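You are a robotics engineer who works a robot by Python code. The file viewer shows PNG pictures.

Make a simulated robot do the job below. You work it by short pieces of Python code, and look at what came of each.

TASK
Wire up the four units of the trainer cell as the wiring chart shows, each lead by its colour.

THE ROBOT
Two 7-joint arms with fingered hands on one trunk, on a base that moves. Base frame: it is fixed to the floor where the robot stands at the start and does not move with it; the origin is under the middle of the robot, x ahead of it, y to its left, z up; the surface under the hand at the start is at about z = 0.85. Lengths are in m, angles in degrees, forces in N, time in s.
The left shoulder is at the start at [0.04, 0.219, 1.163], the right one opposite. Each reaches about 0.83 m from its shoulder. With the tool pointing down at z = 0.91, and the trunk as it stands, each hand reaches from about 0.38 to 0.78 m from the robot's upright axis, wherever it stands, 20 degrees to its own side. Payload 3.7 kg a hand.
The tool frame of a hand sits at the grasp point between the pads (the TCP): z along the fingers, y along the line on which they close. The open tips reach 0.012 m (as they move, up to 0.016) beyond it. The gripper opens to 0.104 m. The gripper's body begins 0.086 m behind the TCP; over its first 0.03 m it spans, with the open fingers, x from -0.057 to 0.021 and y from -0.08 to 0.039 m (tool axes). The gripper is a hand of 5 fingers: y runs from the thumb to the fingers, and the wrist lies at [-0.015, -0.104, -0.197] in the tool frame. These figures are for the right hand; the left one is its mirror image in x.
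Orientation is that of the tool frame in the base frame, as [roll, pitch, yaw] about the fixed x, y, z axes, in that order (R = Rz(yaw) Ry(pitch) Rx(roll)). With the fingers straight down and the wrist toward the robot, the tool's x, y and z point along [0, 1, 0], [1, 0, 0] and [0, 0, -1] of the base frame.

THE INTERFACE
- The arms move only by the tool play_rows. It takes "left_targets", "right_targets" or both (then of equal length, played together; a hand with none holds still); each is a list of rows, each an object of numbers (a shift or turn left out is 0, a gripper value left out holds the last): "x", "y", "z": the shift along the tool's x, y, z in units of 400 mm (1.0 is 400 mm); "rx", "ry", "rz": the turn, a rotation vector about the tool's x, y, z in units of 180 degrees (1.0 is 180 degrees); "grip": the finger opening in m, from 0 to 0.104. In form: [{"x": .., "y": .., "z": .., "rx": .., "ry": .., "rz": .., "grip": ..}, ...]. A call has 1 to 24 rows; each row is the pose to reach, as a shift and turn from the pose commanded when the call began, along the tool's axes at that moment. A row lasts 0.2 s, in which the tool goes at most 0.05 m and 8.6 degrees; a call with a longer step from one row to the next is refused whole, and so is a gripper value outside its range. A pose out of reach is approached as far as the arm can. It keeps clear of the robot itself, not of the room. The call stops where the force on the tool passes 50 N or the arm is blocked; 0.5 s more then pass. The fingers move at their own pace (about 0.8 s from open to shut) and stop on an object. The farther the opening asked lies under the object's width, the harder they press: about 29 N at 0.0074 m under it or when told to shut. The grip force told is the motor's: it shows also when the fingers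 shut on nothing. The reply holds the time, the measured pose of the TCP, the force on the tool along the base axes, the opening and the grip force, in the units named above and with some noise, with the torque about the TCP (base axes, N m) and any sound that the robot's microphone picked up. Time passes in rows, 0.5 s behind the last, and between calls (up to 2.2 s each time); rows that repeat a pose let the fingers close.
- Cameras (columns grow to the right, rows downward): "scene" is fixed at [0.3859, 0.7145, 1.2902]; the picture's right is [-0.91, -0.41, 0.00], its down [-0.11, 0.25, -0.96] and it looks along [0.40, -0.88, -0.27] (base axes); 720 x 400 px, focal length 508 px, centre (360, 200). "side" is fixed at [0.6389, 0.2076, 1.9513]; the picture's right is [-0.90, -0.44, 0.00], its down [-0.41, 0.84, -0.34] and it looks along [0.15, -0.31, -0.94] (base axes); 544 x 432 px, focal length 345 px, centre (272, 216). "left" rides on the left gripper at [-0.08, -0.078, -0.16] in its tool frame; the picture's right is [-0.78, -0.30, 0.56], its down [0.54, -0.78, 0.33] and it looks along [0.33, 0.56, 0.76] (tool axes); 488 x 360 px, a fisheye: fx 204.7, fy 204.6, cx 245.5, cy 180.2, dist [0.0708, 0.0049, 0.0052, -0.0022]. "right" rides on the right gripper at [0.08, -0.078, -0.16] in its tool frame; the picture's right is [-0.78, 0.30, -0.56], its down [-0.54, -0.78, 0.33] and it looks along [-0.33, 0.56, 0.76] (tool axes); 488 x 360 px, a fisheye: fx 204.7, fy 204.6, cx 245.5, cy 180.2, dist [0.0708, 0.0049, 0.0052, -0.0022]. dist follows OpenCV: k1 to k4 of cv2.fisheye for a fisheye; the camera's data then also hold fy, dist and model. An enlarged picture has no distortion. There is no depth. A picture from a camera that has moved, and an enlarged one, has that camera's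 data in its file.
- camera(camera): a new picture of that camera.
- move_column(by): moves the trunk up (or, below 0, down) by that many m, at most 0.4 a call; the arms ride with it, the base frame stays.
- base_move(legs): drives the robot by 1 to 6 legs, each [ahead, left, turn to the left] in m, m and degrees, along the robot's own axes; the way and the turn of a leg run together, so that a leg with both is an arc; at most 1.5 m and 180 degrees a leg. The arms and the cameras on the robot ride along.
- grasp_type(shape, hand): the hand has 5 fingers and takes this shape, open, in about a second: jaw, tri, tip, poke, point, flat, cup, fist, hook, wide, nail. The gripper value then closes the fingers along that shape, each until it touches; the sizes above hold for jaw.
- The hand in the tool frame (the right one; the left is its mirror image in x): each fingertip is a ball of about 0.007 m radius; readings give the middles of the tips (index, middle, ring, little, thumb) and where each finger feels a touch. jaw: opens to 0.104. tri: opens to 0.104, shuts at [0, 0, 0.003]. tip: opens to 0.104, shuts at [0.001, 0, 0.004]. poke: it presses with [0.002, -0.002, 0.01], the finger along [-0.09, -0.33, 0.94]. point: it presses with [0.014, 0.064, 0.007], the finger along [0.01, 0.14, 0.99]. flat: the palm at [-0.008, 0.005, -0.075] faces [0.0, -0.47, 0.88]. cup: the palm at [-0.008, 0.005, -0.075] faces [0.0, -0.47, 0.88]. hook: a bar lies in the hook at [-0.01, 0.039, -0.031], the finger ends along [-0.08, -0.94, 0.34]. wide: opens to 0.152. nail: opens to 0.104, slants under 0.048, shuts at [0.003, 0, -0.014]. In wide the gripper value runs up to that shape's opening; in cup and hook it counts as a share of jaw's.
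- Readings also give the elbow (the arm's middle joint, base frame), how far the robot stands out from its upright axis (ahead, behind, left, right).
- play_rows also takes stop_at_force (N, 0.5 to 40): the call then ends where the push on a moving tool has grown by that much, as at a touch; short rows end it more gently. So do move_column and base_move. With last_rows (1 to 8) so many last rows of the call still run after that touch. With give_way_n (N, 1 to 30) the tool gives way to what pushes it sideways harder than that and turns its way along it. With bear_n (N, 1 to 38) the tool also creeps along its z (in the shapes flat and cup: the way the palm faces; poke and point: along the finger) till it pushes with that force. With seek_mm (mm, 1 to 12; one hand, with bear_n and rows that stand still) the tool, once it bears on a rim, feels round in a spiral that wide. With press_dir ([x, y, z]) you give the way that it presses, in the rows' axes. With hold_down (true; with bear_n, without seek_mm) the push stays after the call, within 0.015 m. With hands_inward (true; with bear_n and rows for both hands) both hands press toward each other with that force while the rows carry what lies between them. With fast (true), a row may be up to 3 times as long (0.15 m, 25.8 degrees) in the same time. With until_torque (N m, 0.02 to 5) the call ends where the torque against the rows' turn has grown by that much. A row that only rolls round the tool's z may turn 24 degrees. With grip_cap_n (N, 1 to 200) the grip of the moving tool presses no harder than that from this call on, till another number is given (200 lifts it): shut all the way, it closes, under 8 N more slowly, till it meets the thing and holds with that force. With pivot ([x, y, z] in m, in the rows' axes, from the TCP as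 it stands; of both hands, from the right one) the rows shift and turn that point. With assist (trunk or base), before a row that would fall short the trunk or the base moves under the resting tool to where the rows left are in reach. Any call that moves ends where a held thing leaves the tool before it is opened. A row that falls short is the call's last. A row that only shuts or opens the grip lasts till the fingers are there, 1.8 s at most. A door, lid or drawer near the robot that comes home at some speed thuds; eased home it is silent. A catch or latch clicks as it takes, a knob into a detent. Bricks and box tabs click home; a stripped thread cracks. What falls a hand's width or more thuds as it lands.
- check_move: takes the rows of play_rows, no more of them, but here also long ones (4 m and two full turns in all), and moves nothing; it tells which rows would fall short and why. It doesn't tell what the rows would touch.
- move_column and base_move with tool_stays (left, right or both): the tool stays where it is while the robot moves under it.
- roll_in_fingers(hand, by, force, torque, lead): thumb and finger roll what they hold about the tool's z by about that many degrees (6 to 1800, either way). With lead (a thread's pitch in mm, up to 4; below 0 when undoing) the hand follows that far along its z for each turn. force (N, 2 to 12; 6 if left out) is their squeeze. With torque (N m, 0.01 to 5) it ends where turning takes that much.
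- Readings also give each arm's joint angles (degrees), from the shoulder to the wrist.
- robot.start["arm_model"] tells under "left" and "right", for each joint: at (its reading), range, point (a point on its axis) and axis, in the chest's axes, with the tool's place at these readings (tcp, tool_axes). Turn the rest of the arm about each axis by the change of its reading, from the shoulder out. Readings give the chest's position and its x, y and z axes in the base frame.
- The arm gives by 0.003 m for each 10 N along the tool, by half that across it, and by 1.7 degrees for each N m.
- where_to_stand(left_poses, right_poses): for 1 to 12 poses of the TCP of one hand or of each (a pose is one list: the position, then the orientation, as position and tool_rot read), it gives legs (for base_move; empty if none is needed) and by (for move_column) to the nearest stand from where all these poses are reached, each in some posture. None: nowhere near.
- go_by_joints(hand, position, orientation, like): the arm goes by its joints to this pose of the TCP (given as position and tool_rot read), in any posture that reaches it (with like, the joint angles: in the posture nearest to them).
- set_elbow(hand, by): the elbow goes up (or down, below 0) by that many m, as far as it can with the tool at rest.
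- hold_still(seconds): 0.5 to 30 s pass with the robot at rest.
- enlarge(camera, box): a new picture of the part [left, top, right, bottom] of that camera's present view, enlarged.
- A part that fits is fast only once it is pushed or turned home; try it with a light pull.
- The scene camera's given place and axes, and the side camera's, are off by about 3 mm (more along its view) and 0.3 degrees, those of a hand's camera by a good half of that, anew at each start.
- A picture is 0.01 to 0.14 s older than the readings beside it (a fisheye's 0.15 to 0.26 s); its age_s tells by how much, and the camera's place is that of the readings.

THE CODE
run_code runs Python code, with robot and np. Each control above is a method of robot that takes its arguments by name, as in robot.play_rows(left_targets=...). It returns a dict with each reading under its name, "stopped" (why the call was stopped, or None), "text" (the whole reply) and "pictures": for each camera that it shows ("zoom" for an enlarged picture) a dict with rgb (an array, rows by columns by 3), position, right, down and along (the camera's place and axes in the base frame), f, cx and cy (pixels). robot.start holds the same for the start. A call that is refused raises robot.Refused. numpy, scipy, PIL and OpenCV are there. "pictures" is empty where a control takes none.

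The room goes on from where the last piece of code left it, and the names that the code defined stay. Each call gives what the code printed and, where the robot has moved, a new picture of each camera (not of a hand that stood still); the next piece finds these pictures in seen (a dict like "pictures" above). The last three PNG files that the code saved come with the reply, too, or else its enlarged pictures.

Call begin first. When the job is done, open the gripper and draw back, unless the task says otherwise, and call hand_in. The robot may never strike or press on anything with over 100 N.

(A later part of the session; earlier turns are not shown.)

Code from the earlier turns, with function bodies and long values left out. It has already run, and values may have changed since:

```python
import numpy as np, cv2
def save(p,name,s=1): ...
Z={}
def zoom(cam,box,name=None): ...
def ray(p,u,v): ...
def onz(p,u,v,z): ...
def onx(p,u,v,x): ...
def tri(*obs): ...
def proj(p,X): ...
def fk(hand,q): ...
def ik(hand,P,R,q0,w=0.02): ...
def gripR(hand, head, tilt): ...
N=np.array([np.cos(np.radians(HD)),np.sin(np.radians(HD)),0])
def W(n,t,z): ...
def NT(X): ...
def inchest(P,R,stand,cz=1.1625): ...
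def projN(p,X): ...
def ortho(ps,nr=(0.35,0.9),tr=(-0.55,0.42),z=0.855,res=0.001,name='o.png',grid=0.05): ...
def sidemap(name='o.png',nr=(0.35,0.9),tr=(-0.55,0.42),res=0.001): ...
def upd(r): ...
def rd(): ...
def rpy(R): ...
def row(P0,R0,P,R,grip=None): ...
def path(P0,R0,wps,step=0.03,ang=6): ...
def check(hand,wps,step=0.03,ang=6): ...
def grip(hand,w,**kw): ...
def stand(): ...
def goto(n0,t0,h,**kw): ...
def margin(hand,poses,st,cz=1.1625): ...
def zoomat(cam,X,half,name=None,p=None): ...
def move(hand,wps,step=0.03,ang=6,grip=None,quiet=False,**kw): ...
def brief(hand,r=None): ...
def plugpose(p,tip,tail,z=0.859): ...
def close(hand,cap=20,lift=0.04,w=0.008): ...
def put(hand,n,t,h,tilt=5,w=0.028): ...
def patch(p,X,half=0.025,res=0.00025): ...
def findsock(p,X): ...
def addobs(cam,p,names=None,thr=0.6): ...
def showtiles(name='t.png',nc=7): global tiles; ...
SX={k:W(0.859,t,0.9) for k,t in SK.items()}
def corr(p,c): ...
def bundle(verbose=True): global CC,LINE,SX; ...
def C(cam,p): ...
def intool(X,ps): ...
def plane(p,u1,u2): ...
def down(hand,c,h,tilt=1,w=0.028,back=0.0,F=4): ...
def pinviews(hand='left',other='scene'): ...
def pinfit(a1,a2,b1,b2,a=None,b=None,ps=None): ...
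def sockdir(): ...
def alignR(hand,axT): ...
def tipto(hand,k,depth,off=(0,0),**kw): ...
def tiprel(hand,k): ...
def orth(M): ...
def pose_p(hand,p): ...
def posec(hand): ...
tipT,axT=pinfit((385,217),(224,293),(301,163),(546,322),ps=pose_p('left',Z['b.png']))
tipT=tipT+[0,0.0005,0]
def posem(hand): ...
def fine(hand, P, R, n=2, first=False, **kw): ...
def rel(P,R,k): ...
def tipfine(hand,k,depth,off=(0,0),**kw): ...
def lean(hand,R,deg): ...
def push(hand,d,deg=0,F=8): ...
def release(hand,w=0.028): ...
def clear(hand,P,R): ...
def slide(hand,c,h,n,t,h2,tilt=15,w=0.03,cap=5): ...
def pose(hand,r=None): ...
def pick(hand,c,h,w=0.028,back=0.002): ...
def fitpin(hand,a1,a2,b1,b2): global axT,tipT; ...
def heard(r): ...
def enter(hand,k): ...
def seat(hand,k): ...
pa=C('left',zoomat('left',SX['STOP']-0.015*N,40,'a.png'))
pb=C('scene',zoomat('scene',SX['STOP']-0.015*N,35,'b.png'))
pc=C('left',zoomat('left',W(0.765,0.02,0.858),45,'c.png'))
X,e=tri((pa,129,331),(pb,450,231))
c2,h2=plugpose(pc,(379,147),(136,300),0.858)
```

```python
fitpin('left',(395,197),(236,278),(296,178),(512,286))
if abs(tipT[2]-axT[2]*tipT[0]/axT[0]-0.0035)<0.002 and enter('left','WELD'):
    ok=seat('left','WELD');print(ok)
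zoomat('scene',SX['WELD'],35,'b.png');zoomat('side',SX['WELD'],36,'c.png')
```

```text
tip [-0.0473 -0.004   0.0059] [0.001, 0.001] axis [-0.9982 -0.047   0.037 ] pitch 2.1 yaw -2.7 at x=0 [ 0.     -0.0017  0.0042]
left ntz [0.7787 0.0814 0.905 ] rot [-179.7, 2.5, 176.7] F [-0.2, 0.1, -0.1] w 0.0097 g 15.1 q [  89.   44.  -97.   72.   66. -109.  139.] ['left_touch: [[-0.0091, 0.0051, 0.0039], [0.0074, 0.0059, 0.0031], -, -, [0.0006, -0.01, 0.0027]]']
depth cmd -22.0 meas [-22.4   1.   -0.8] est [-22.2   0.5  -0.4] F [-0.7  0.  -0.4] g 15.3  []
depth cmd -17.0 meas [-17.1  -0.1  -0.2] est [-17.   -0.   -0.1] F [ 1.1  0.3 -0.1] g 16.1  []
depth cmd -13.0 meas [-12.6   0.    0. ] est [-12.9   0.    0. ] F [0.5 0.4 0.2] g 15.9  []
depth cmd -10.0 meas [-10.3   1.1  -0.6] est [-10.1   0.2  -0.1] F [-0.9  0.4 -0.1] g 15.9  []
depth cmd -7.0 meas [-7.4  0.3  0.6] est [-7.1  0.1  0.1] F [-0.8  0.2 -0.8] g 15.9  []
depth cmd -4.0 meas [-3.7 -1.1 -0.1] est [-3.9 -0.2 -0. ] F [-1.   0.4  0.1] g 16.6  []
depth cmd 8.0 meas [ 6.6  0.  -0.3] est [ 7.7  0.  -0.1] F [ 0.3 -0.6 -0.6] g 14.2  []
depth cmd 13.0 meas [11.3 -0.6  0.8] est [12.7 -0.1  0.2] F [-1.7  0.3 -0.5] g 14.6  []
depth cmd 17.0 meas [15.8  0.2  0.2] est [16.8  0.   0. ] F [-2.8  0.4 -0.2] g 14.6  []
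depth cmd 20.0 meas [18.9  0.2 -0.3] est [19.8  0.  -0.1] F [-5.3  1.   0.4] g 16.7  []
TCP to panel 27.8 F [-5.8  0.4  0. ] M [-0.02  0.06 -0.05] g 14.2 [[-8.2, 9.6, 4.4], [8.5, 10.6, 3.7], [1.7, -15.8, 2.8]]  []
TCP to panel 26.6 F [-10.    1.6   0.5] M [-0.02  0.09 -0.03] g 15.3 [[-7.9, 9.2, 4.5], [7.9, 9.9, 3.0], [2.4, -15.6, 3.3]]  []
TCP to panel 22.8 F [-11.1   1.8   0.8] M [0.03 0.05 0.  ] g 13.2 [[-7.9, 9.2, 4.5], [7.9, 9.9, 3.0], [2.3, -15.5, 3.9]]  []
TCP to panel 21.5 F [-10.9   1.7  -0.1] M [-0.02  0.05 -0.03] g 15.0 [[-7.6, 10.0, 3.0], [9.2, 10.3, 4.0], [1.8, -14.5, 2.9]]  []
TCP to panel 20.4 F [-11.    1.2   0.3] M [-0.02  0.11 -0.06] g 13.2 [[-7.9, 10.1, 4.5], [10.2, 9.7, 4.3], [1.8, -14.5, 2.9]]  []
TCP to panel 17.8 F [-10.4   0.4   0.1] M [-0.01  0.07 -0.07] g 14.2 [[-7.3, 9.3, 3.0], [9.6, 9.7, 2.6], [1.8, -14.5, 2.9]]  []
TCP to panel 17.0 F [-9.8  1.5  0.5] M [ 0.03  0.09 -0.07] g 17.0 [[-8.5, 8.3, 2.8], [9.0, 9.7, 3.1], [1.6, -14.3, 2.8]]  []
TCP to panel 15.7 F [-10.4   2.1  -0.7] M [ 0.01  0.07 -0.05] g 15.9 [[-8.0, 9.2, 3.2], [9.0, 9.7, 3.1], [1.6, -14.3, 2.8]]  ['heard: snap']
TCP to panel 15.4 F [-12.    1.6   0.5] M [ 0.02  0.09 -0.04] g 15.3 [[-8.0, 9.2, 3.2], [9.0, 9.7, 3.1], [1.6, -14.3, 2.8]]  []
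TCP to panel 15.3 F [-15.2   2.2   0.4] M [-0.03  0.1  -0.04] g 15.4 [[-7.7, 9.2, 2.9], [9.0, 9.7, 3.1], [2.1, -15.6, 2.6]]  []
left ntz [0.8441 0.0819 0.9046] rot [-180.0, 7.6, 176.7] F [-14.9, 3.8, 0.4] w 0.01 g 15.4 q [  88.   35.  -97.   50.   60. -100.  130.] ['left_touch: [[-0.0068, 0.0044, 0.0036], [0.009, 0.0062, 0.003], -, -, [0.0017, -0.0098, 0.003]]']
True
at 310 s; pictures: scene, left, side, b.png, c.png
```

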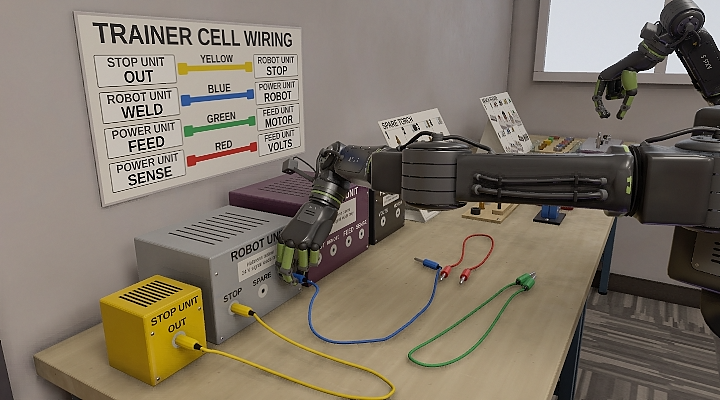

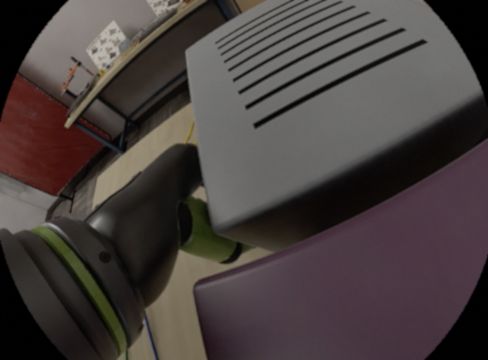

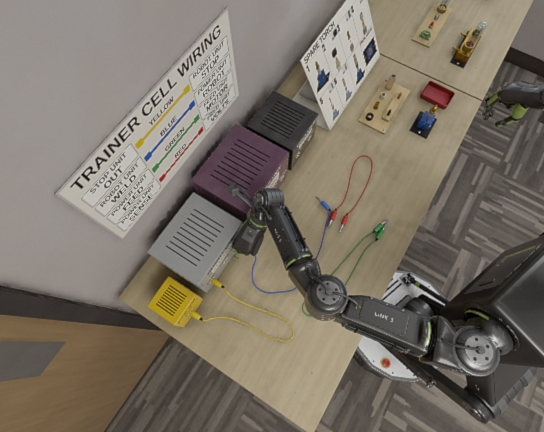

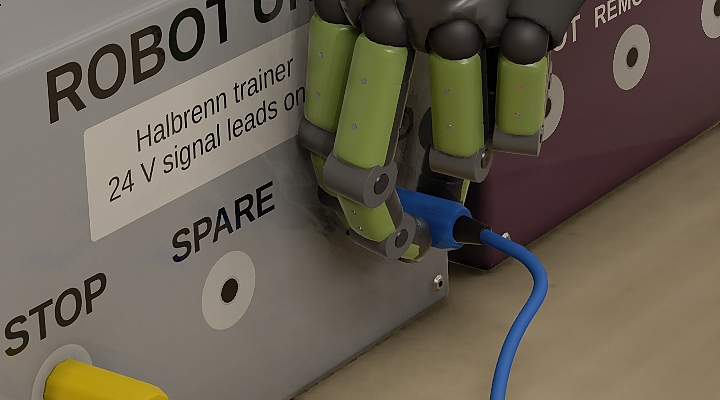

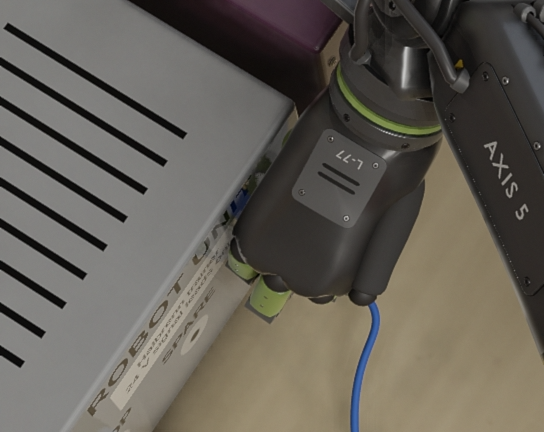

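```python
release('left')
move('left',[(W(0.72,0.03,0.97),gripR('left',-12,8))],step=0.02);rd()
pa=C('left',zoomat('left',SX['WELD']-0.015*N,40,'a.png'));pb=C('scene',zoomat('scene',SX['WELD']-0.015*N,35,'b.png'))
print(margin('left',[(W(0.695,-0.195,0.862),gripR('left',-20,1)),(W(0.66,-0.18,0.95),gripR('left',-20,3)),(W(0.845,-0.015,0.903),gripR('left',-6,7))],(0.135,-0.27,-20)))
goto(0.135,-0.27,-20)
move('left',[(W(0.66,-0.175,0.95),gripR('left',-20,3))],step=0.015);rd()
pc=C('left',zoomat('left',W(0.70,-0.195,0.858),45,'c.png'))
addobs('left',zoomat('left',SX['FEED'],40),['FEED']);addobs('left',zoomat('left',SX['ROBOT'],40),['ROBOT']);addobs('left',zoomat('left',SX['VOLTS'],40),['VOLTS'])
```

```text
TCP to panel 14.8 F [-10.2   3.   -0.5] M [ 0.01  0.05 -0.06] g 16.2 [[-7.9, 9.9, 3.1], [9.0, 9.7, 3.1], [0.8, -15.5, 2.9]]  []
left ntz [0.843  0.0825 0.9047] rot [179.6, 7.2, 176.4] F [-0.3, -0.8, -0.2] w 0.0272 g 0.2 q [  88.   36.  -97.   52.   60. -101.  130.] []
left ntz [0.7203 0.0299 0.9703] rot [179.7, 8.4, 168.5] F [-0.3, 0.3, 0.0] w 0.0272 g 0.1 q [ 108.   45. -113.   96.   77. -109.  153.] []
[(np.float64(0.0), 15, array([  94.,   30., -115.,   87.,   77.,  -99.,  153.])), (np.float64(0.0), 13, array([ 112.,   34., -123.,  102.,   88., -100.,  159.])), (np.float64(0.0), 18, array([ 86.,  40., -97.,  52.,  59., -96., 125.]))]
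stand [  0.1341  -0.2728 -19.55  ] None
left ntz [ 0.6592 -0.1737  0.9508] rot [179.9, 3.2, 159.9] F [-0.1, 0.2, -0.3] w 0.0272 g 0.1 q [ 110.   38. -118.  105.   86. -105.  158.] []
left FEED [ 0.8605 -0.1304  0.8964] 0.89
left ROBOT [ 0.86   -0.0149  0.8965] 0.89
left VOLTS [ 0.8613 -0.2919  0.8961] 0.84
at 323 s; pictures: scene, right, left, side, a.png, b.png, c.png
```

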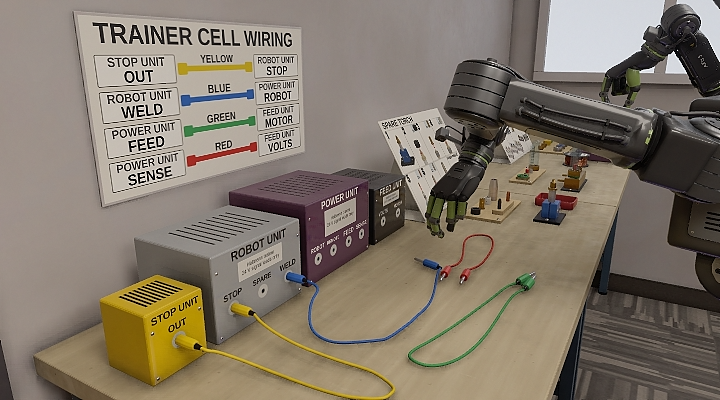

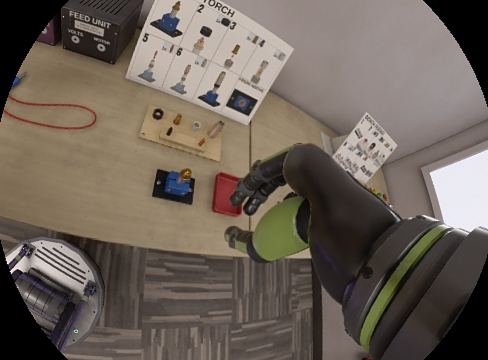

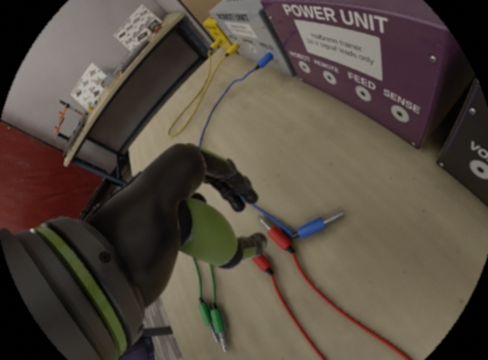

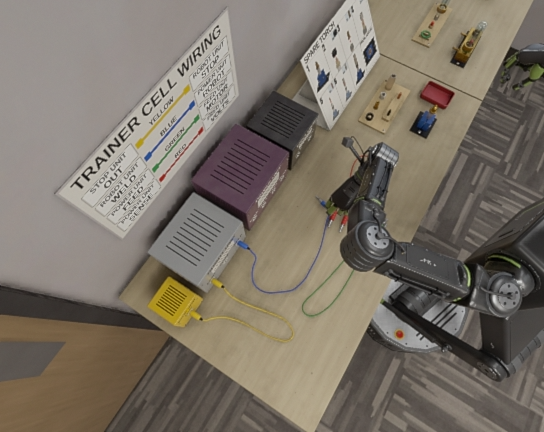

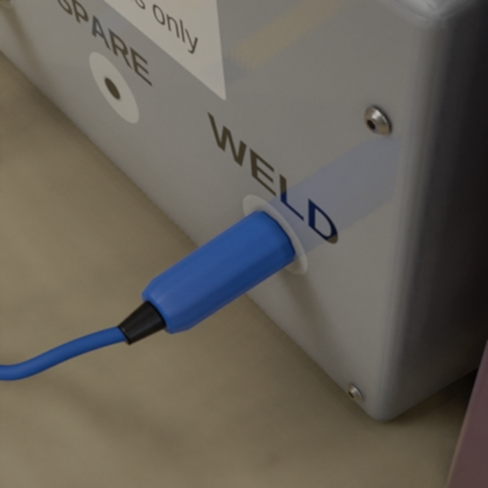

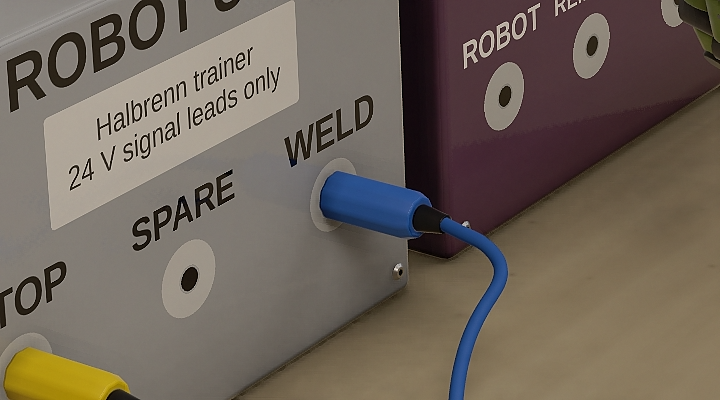

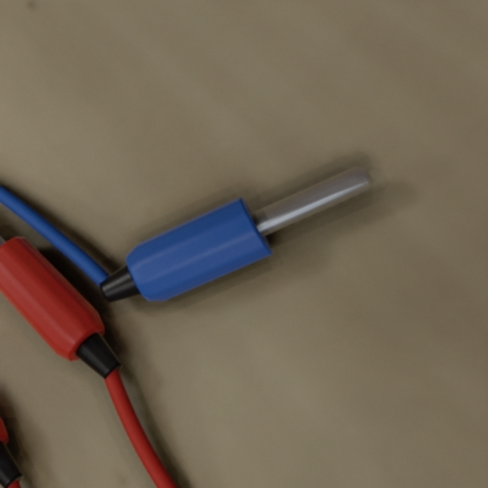

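```python
X,e=tri((pa,124,335),(pb,444,223));print('tail',(X-SX['WELD'])@sockdir(),NT(X),e)
bundle(False);print(LINE)
c2,h2=plugpose(pc,(368,178),(105,291),0.858)
if pick('left',c2,h2):
    move('left',[(W(0.71,-0.15,0.90),gripR('left',-10,8)),(W(0.745,-0.04,0.895),gripR('left',6,20))],step=0.015);rd();pinviews()
```

```text
tail -0.04371673828150826 [0.8158 0.0793 0.8993] [0.001, 0.001]
[ 0.0006  0.0002  0.004  -0.0004]
len 0.0724 centre ntz [ 0.6908 -0.1944  0.858 ] head -22.9
!! err 0.0043 stopped in row 11 (left hand): the force on the tool changed by as much as was asked; the commanded pose now lies on the row's line, as far along as t
left ntz [ 0.6885 -0.1946  0.8617] rot [-179.8, 1.0, 157.0] F [-0.7, 0.6, 0.2] w 0.0285 g 0.1 q [  99.   31. -120.   93.   79.  -97.  154.] ['left_touch: [-, -, -, -, [-0.0044, -0.0249, 0.0125]]']
left ntz [ 0.6873 -0.1946  0.8608] rot [-179.9, 1.0, 157.0] F [1.2, -0.1, 0.4] w 0.0173 g 16.0 q [  99.   31. -120.   93.   79.  -97.  154.] ['left_touch: [[-0.0063, 0.0109, 0.0039], [0.0078, 0.0096, 0.0026], -, -, [-0.0019, -0.0056, 0.0017]]']
left ntz [ 0.6883 -0.1946  0.872 ] rot [-179.9, 1.0, 157.0] F [0.2, -0.6, 0.7] w 0.0169 g 16.9 q [ 100.   32. -120.   93.   80.  -98.  154.] ['left_touch: [[-0.0081, 0.0105, 0.003], [0.0087, 0.01, 0.0025], -, -, [-0.0009, -0.0056, 0.0014]]']
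[[-8.0, 13.8, 3.2], [8.6, 15.2, 3.3], [-1.6, -10.5, 1.0]]
left ntz [ 0.7456 -0.0397  0.8948] rot [-179.8, 20.0, -174.2] F [0.2, -0.8, 0.0] w 0.0169 g 16.6 q [ 104.   49. -124.   93.   71.  -98.  172.] ['left_touch: [[-0.0079, 0.0099, 0.0032], [0.0086, 0.0103, 0.0033], -, -, [-0.0009, -0.0066, 0.0021]]']
at 335 s; pictures: scene, left, side, b.png, c.png
```

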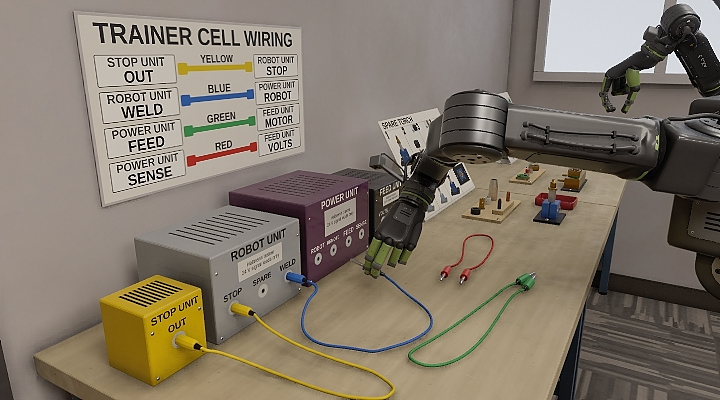

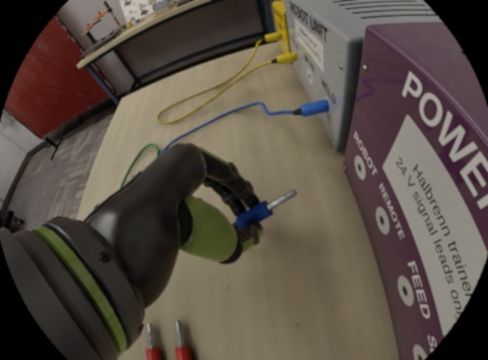

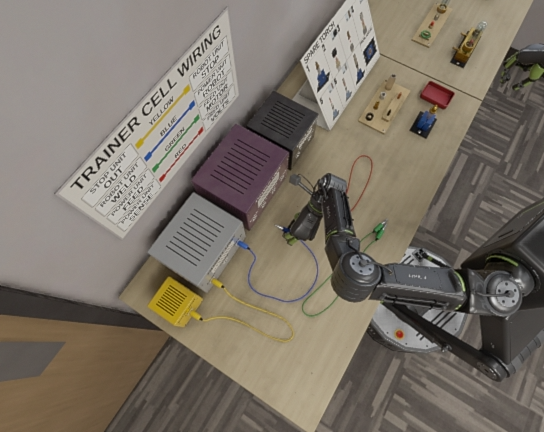

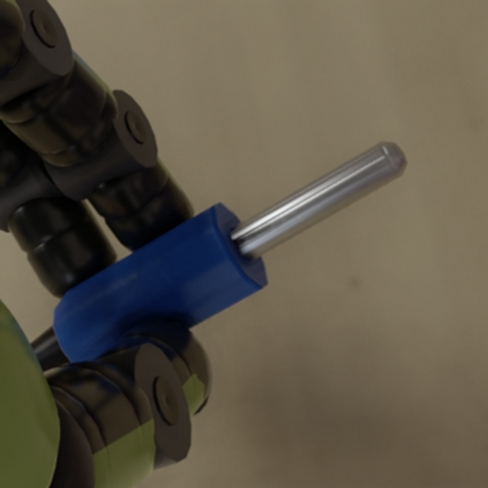

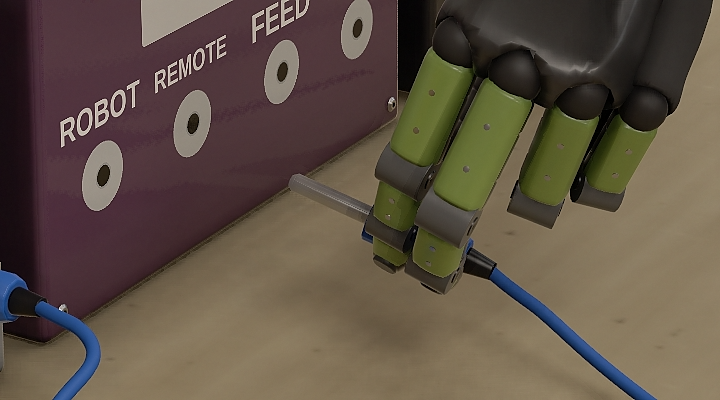

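```python
fitpin('left',(397,157),(240,242),(292,181),(492,271))
if abs(tipT[2]-axT[2]*tipT[0]/axT[0]-0.003)<0.0025 and enter('left','ROBOT'):
    ok=seat('left','ROBOT');print(ok)
zoomat('scene',SX['ROBOT']+[0,0,0.04],50,'b.png');zoomat('side',SX['ROBOT'],36,'c.png')
```

```text
tip [-0.0498  0.0011  0.005 ] [0.0003, 0.0003] axis [-0.9986 -0.0263  0.0458] pitch 2.6 yaw -1.5 at x=0 [0.     0.0024 0.0027]
left ntz [ 0.7752 -0.0176  0.9037] rot [-179.7, 3.0, 175.7] F [-0.3, -0.1, 0.0] w 0.0163 g 16.7 q [ 104.   47. -123.   76.   78.  -96.  139.] ['left_touch: [[-0.0084, 0.009, 0.0034], [0.0094, 0.0101, 0.0029], -, -, [0.0001, -0.006, 0.0019]]']
depth cmd -22.0 meas [-21.7   0.7  -1.1] est [-21.8   0.3  -0.6] F [ 0.3 -0.2  0.6] g 17.2  []
depth cmd -17.0 meas [-16.9  -0.8   0.1] est [-17.   -0.3   0. ] F [0.6 0.9 1.2] g 16.5  []
depth cmd -13.0 meas [-12.4  -0.3   0.5] est [-12.9  -0.1   0.1] F [ 0.5 -1.  -0.5] g 17.0  []
depth cmd -10.0 meas [-9.  -0.8 -0.6] est [-9.8 -0.2 -0.1] F [ 0.  -0.3 -1.1] g 16.1  []
depth cmd -7.0 meas [-6.2 -0.6  0.5] est [-6.8 -0.1  0.1] F [ 0.1 -0.5  0.6] g 16.6  []
depth cmd -4.0 meas [-3.7 -0.  -0.6] est [-3.9 -0.  -0.1] F [ 0.  -0.1  0.9] g 17.1  []
depth cmd 8.0 meas [ 7.8 -0.5 -0.1] est [ 8.  -0.1 -0. ] F [0.3 1.1 0.6] g 17.0  []
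depth cmd 13.0 meas [10.9  0.5 -0.7] est [12.6  0.1 -0.1] F [-4.2  1.4  0.6] g 16.8  []
depth cmd 17.0 meas [14.5 -0.3 -1. ] est [16.5 -0.1 -0.2] F [-5.9  1.7  0.7] g 17.1  []
depth cmd 20.0 meas [17.5  1.4 -1. ] est [19.5  0.3 -0.2] F [-7.7  0.2  0.2] g 17.1  []
TCP to panel 30.8 F [-9.3  1.4  1.5] M [ 0.04  0.08 -0.01] g 16.6 [[-8.6, 13.8, 4.3], [8.8, 13.8, 3.0], [0.5, -10.6, 2.6]]  []
TCP to panel 30.8 F [-11.4   0.5   0.3] M [-0.    0.12  0.03] g 17.1 [[-8.6, 13.8, 4.3], [8.8, 13.8, 3.0], [0.5, -10.6, 2.6]]  []
TCP to panel 27.7 F [-13.4   1.8   1.3] M [0.01 0.07 0.03] g 17.7 [[-8.6, 13.8, 4.3], [8.8, 13.8, 3.0], [0.9, -10.2, 1.7]]  []
TCP to panel 25.4 F [-11.5   1.    0.5] M [-0.02  0.08  0.  ] g 16.9 [[-8.3, 13.4, 2.7], [8.8, 13.8, 3.0], [0.9, -10.2, 1.7]]  []
TCP to panel 22.8 F [-10.1   1.4   1. ] M [0.01 0.1  0.  ] g 16.8 [[-8.3, 13.4, 2.7], [8.8, 13.8, 3.0], [0.9, -10.2, 1.7]]  []
TCP to panel 21.8 F [-10.6   1.5   1.7] M [-0.02  0.07 -0.03] g 17.3 [[-8.3, 13.4, 2.7], [8.8, 13.8, 3.0], [0.4, -10.8, 1.6]]  []
TCP to panel 20.8 F [-11.1   0.5   1.9] M [-0.03  0.06 -0.03] g 17.2 [[-8.3, 13.4, 2.7], [8.8, 13.8, 3.0], [0.4, -11.9, 2.1]]  []
TCP to panel 18.3 F [-11.6   1.    1.2] M [-0.03  0.06  0.  ] g 16.8 [[-8.3, 13.4, 2.7], [8.8, 13.8, 3.0], [0.4, -11.9, 2.1]]  ['heard: snap']
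TCP to panel 17.9 F [-11.5   2.6   0.4] M [ 0.02  0.09 -0.03] g 17.2 [[-8.3, 13.4, 2.7], [8.8, 13.8, 3.0], [0.4, -11.9, 2.1]]  []
TCP to panel 16.9 F [-15.3   0.8   0.5] M [-0.03  0.08  0.04] g 16.9 [[-8.3, 13.4, 2.7], [8.8, 13.8, 3.0], [0.4, -11.9, 2.1]]  []
left ntz [ 0.8423 -0.016   0.9034] rot [179.8, 8.2, 175.5] F [-15.1, 2.5, 0.5] w 0.0155 g 16.9 q [  98.   39. -122.   56.   77.  -89.  131.] ['left_touch: [[-0.0077, 0.009, 0.0032], [0.009, 0.0091, 0.0042], -, -, [0.0006, -0.0057, 0.0024]]']
True
at 356 s; pictures: scene, left, side, b.png, c.png
```

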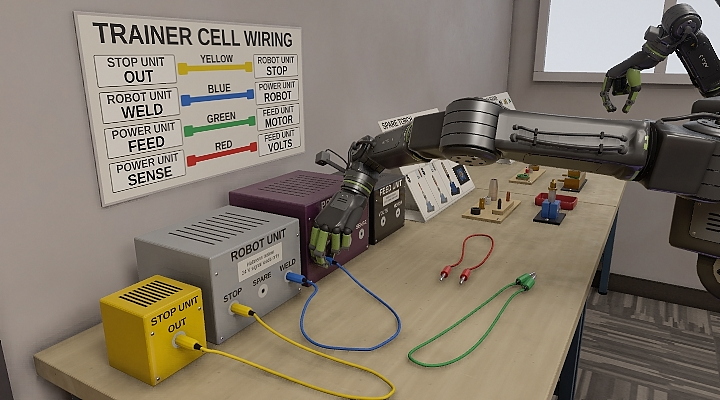

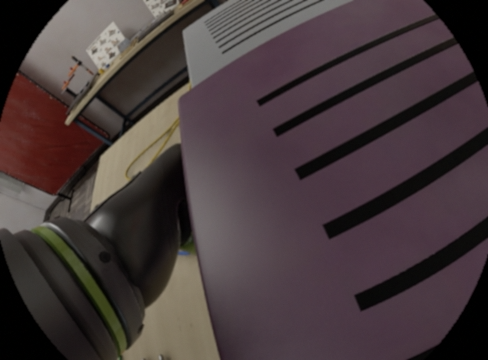

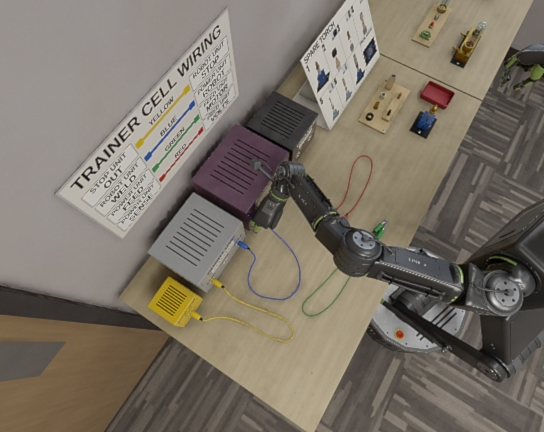

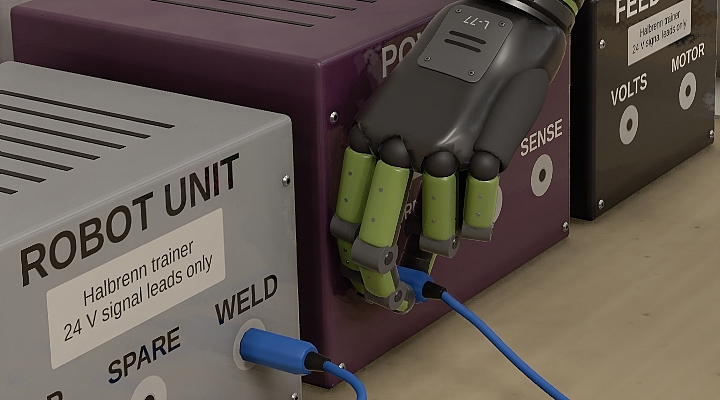

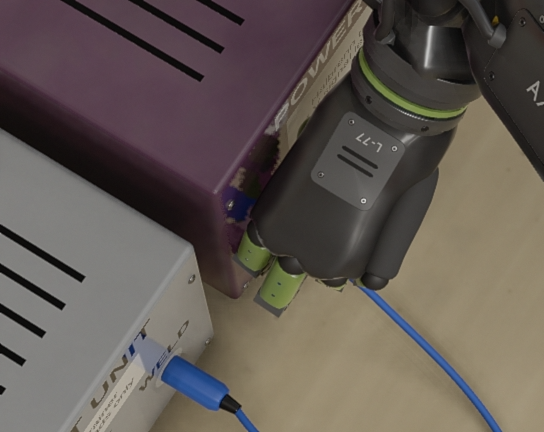

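```python
release('left')
move('left',[(W(0.72,-0.07,0.97),gripR('left',-12,8))],step=0.02);rd()
pa=C('left',zoomat('left',SX['ROBOT']-0.015*N,40,'a.png'));pb=C('scene',zoomat('scene',SX['ROBOT']-0.015*N,35,'b.png'))
goto(0.0,-0.33,-10)
wp=[(W(0.47,-0.18,0.96),gripR('left',-100,3))]
check('left',wp)
move('left',wp,step=0.02);rd()
pc=C('left',zoomat('left',W(0.46,-0.215,0.858),45,'c.png'))
```

```text
TCP to panel 17.5 F [-9.8  1.8  0.8] M [ 0.01  0.02 -0.05] g 16.8 [[-8.3, 13.4, 2.7], [8.8, 13.8, 3.0], [-1.1, -12.0, 1.7]]  []
left ntz [ 0.8409 -0.0152  0.9028] rot [179.9, 8.0, 175.3] F [-0.6, -0.1, -0.2] w 0.0291 g 0.1 q [  99.   40. -122.   58.   76.  -90.  132.] []
left ntz [ 0.7225 -0.0693  0.9701] rot [-179.9, 8.0, 168.0] F [0.3, 0.8, -0.3] w 0.029 g 0.1 q [ 114.   51. -120.   99.   77. -104.  148.] []
stand [  0.0064  -0.3314 -10.85  ] None
every row is in reach
left fingertips at the last pose, as now bent (base frame): [[0.466, -0.243, 0.956], [0.469, -0.225, 0.955], [0.445, -0.201, 1.013], [0.446, -0.189, 1.019], [0.426, -0.226, 0.956]]
left ntz [ 0.4691 -0.1795  0.9608] rot [179.9, 2.8, 80.0] F [-0.3, 0.1, -0.4] w 0.029 g 0.0 q [ 119.   63. -121.  132.   59.  -67.   84.] []
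at 371 s; pictures: scene, right, left, side, a.png, b.png, c.png
```

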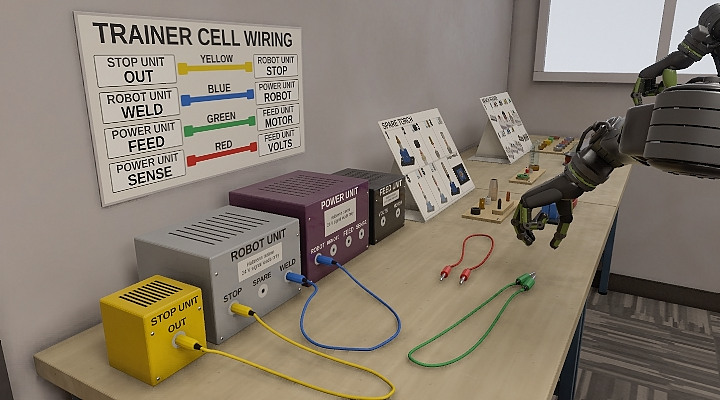

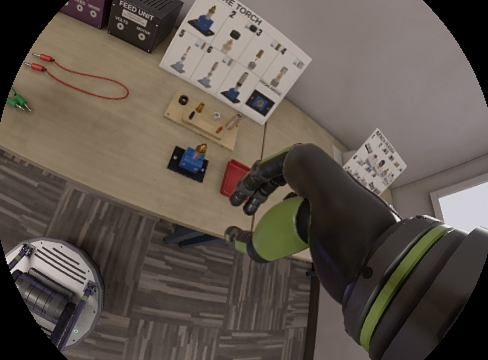

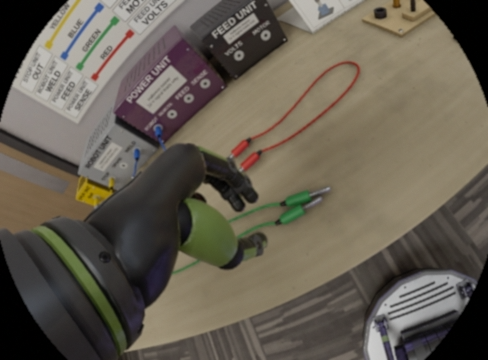

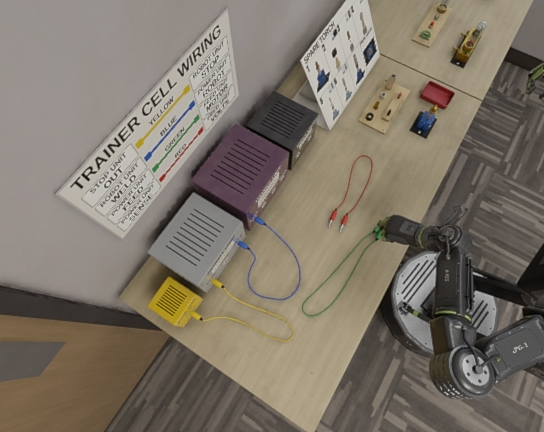

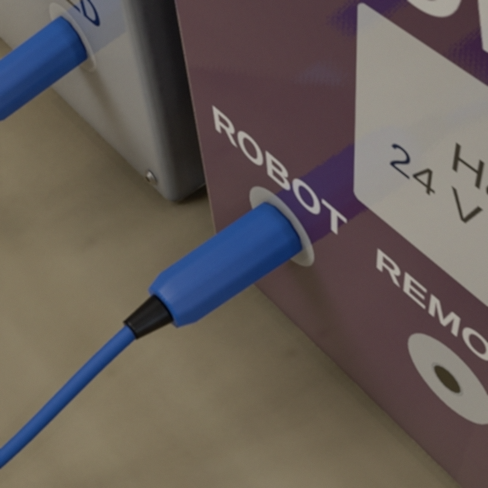

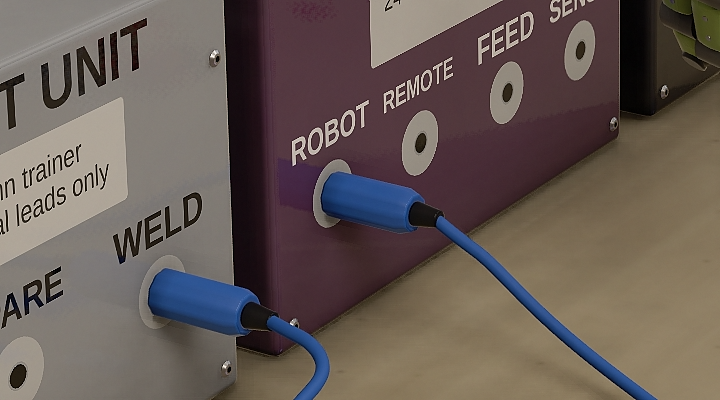

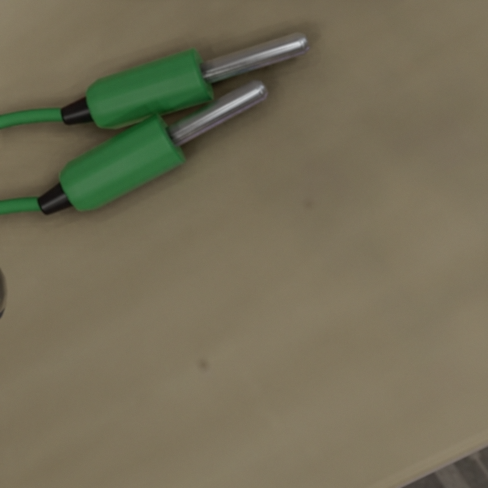

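```python
X,e=tri((pa,129,331),(pb,439,218));print('tail',(X-SX['ROBOT'])@sockdir(),NT(X),e)
c1,h1=plugpose(pc,(305,43),(63,114),0.858);c2,h2=plugpose(pc,(263,89),(42,205),0.858)
A=onz(pc,63,114,0.858);B=onz(pc,28,116,0.857);print(NT(A),NT(B),NT(onz(pc,20,206,0.857)))
hh=np.degrees(np.arctan2(*(A-B)[[1,0]]));print(hh)
R=gripR('left',-112,2);Pg=B.copy();Pg[2]=0.863
move('left',[(Pg+[0,0,0.06],R),(Pg+[0,0,0.022],R)],step=0.02,grip=0.014)
move('left',[(Pg+[0,0,-0.003],R)],step=0.003,stop_at_force=2.5)
zoomat('left',Pg,45,'a.png');zoomat('scene',Pg,35,'b.png')
```

```text
tail -0.0435357713592897 [ 0.8161 -0.0153  0.8995] [0.0001, 0.0001]
len 0.0732 centre ntz [ 0.5056 -0.2166  0.858 ] head -113.4
len 0.0729 centre ntz [ 0.49   -0.1983  0.858 ] head -100.2
[ 0.5133 -0.1916  0.858 ] [ 0.5197 -0.1811  0.857 ] [ 0.4956 -0.1657  0.857 ]
-127.86137652455928
left ntz [ 0.5193 -0.1826  0.8829] rot [-179.9, 2.2, 67.8] F [0.4, 1.2, 0.0] w 0.0166 g 0.1 q [ 107.   60. -123.  118.   53.  -49.   70.] []
!! err 0.0029 stopped in row 8 (left hand): the force on the tool changed by as much as was asked; the commanded pose now lies on the row's line, as far along as th
left ntz [ 0.5194 -0.1809  0.8631] rot [-180.0, 2.2, 67.8] F [0.5, 0.1, 1.3] w 0.0158 g 0.0 q [ 103.   60. -123.  117.   48.  -47.   72.] ['left_touch: [-, [0.0131, 0.0123, 0.0124], -, -, -]']
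at 375 s; pictures: scene, left, side, a.png, b.png
```

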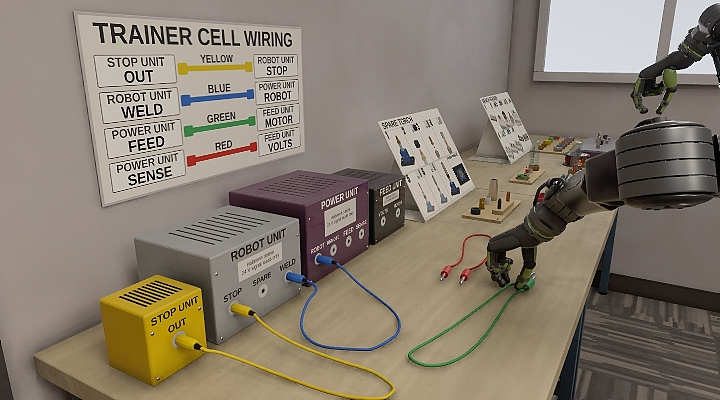

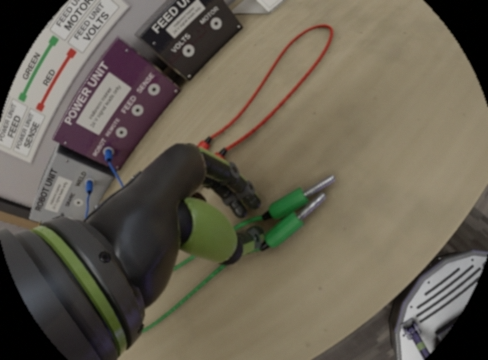

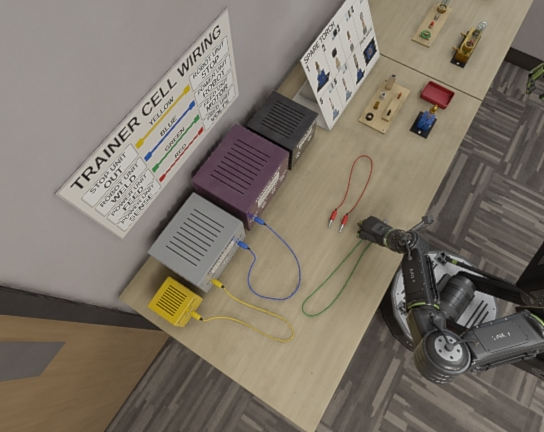

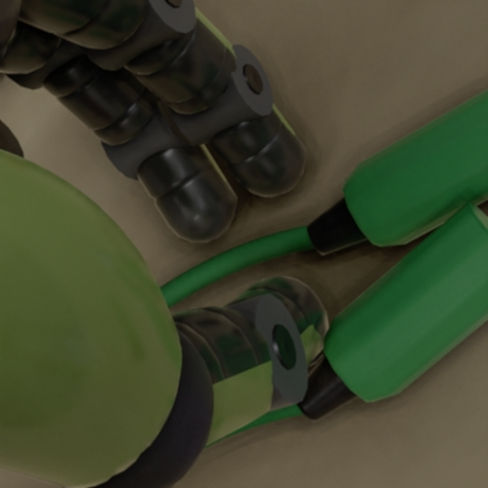

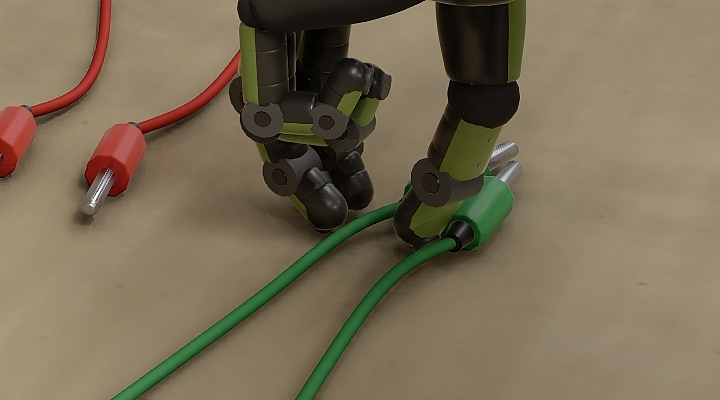

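```python
P,R=pose('left')
grip('left',0.001,grip_cap_n=5)
move('left',[(P+[0,0,0.0015],R),(W(0.545,-0.155,0.865),R),(W(0.565,-0.10,0.865),gripR('left',-95,2))],step=0.008)
grip('left',0.024,grip_cap_n=18)
P,R=pose('left')
move('left',[(P+[0,0,0.05],R),(W(0.53,-0.11,0.95),gripR('left',-100,3))],step=0.015);rd()
pc=C('left',zoomat('left',W(0.53,-0.17,0.859),60,'c.png'))
```

```text
left ntz [ 0.5188 -0.1819  0.8636] rot [-180.0, 2.2, 67.8] F [0.6, -0.1, 3.3] w 0.0 g 4.8 q [ 103.   60. -123.  117.   48.  -47.   72.] ['left_touch: [-, [0.0116, 0.002, 0.0129], -, -, -]']
left ntz [ 0.5652 -0.0993  0.8632] rot [179.9, 2.0, 85.2] F [-0.4, 0.4, 0.5] w 0.0 g 5.2 q [ 104.   65. -124.  109.   51.  -50.   76.] []
left ntz [ 0.5654 -0.1001  0.8652] rot [179.9, 2.0, 85.0] F [0.5, -0.2, 0.1] w 0.0238 g 0.1 q [ 105.   65. -124.  109.   51.  -50.   75.] []
left ntz [ 0.5294 -0.1098  0.9515] rot [-180.0, 3.1, 80.0] F [0.1, 0.6, 0.0] w 0.0238 g 0.0 q [ 115.   72. -119.  118.   64.  -59.   63.] []
at 384 s; pictures: scene, left, side, c.png
```

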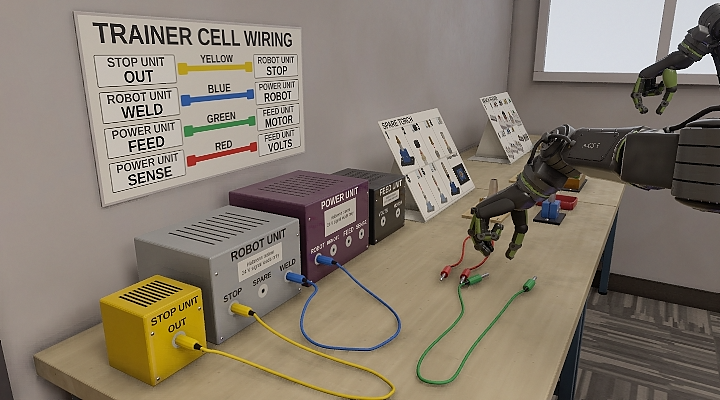

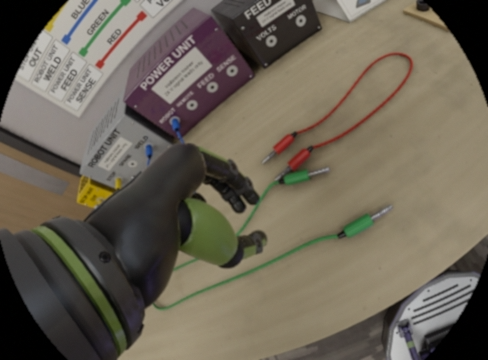

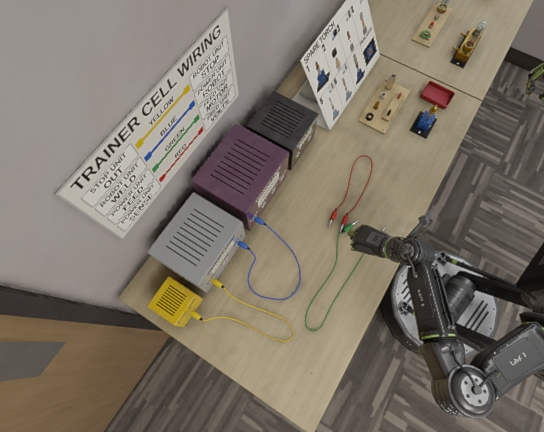

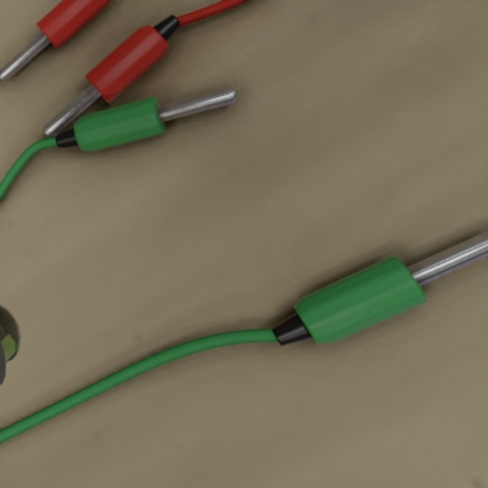

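```python
c1,h1=plugpose(pc,(234,97),(58,141),0.858)
tip=onz(pc,234,97,0.858);a_=np.array([np.cos(np.radians(h1)),np.sin(np.radians(h1)),0])
R=gripR('left',h1,1);Pg=tip-0.009*a_;Pg[2]=0.863
for q in [(47,134),(97,88),(158,36)]: print('red in tool',R.T@(onz(pc,*q,0.858)-Pg))
move('left',[(Pg+[0,0,0.06],R),(Pg+[0,0,0.022],R)],step=0.02,grip=0.014)
move('left',[(Pg+[0,0,-0.003],R)],step=0.003,stop_at_force=2.5)
zoomat('left',Pg,45,'a.png');zoomat('scene',Pg,35,'b.png')
```

```text
len 0.0725 centre ntz [ 0.5881 -0.1623  0.858 ] head -118.6
red in tool [0.0683 0.0046 0.0038]
red in tool [0.0435 0.0202 0.0042]
red in tool [0.0145 0.0365 0.0047]
left ntz [ 0.5756 -0.1967  0.8837] rot [-179.9, 0.7, 61.3] F [-0.2, -0.2, -0.3] w 0.0142 g 0.1 q [ 104.   54. -120.  104.   62.  -43.   54.] []
left ntz [ 0.5715 -0.1976  0.8628] rot [-179.8, 1.1, 61.2] F [1.2, -0.3, 1.6] w 0.0142 g 0.2 q [ 102.   53. -121.  104.   60.  -40.   57.] ['left_touch: [[-0.005, 0.0157, 0.0123], -, -, -, -]']
at 389 s; pictures: scene, left, side, a.png, b.png
```

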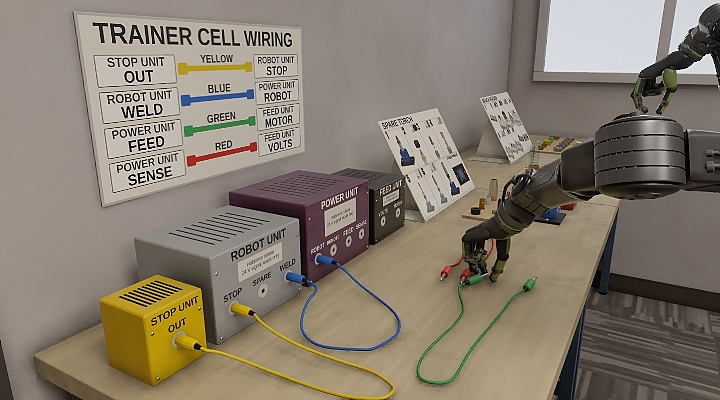

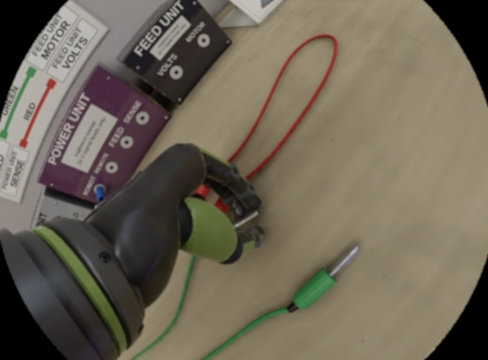

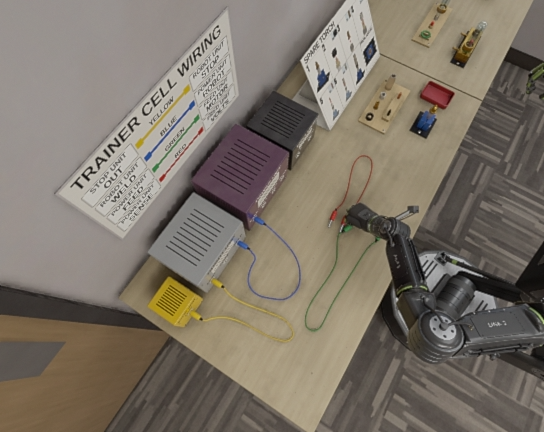

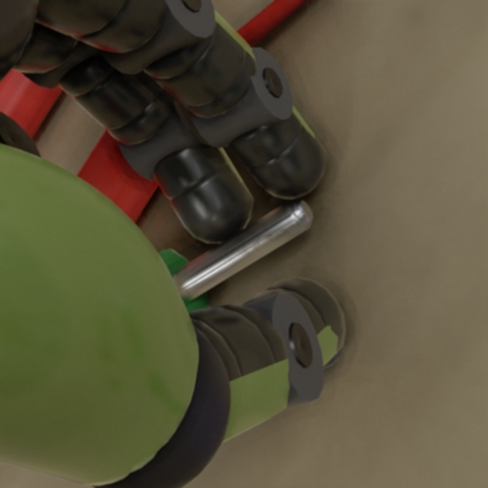

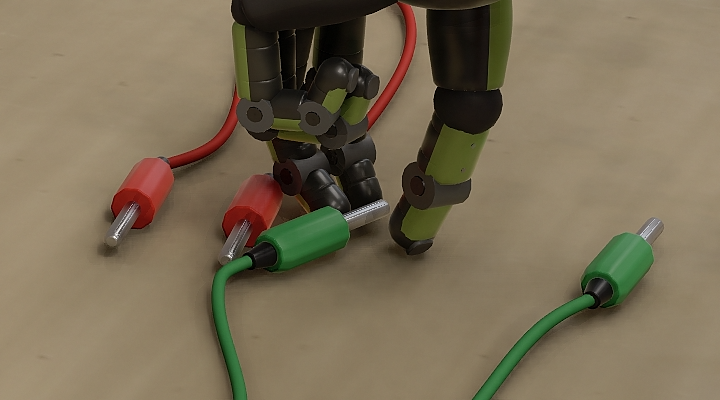

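```python
P,R=pose('left')
grip('left',0.001,grip_cap_n=6)
move('left',[(P+[0,0,0.001],R),(W(0.555,-0.235,0.8645),gripR('left',-112,1)),(W(0.545,-0.31,0.8645),gripR('left',-98,1))],step=0.008)
grip('left',0.024,grip_cap_n=18)
P,R=pose('left')
move('left',[(P+[0,0,0.05],R),(W(0.53,-0.23,0.95),gripR('left',-100,3))],step=0.015);rd()
pc=C('left',zoomat('left',W(0.55,-0.27,0.859),50,'c.png'))
```

```text
left ntz [ 0.5711 -0.1979  0.8628] rot [-179.7, 1.1, 61.3] F [-0.6, -1.0, 2.3] w 0.0034 g 6.3 q [ 102.   53. -121.  104.   60.  -40.   57.] ['left_touch: [[-0.0061, 0.0065, 0.0082], [0.0082, 0.0025, 0.0041], -, -, [-0.0002, -0.0042, 0.0042]]']
left ntz [ 0.5453 -0.3089  0.8626] rot [-179.8, 1.1, 82.0] F [-0.3, -0.2, 0.2] w 0.0027 g 4.2 q [  96.   33. -113.  105.   49.  -67.   96.] ['left_touch: [[-0.0055, 0.002, 0.0059], [0.0093, 0.0028, 0.0046], -, -, [0.0012, -0.004, 0.0036]]']
left ntz [ 0.5456 -0.3089  0.8638] rot [-179.8, 1.1, 82.0] F [-0.9, -0.6, -0.6] w 0.025 g 0.0 q [  96.   33. -113.  105.   49.  -67.   96.] []
left ntz [ 0.529  -0.2295  0.9494] rot [-180.0, 2.9, 80.1] F [-0.4, -0.2, -0.3] w 0.025 g 0.0 q [ 108.   51. -111.  117.   60.  -67.   83.] []
at 399 s; pictures: scene, left, side, c.png
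```

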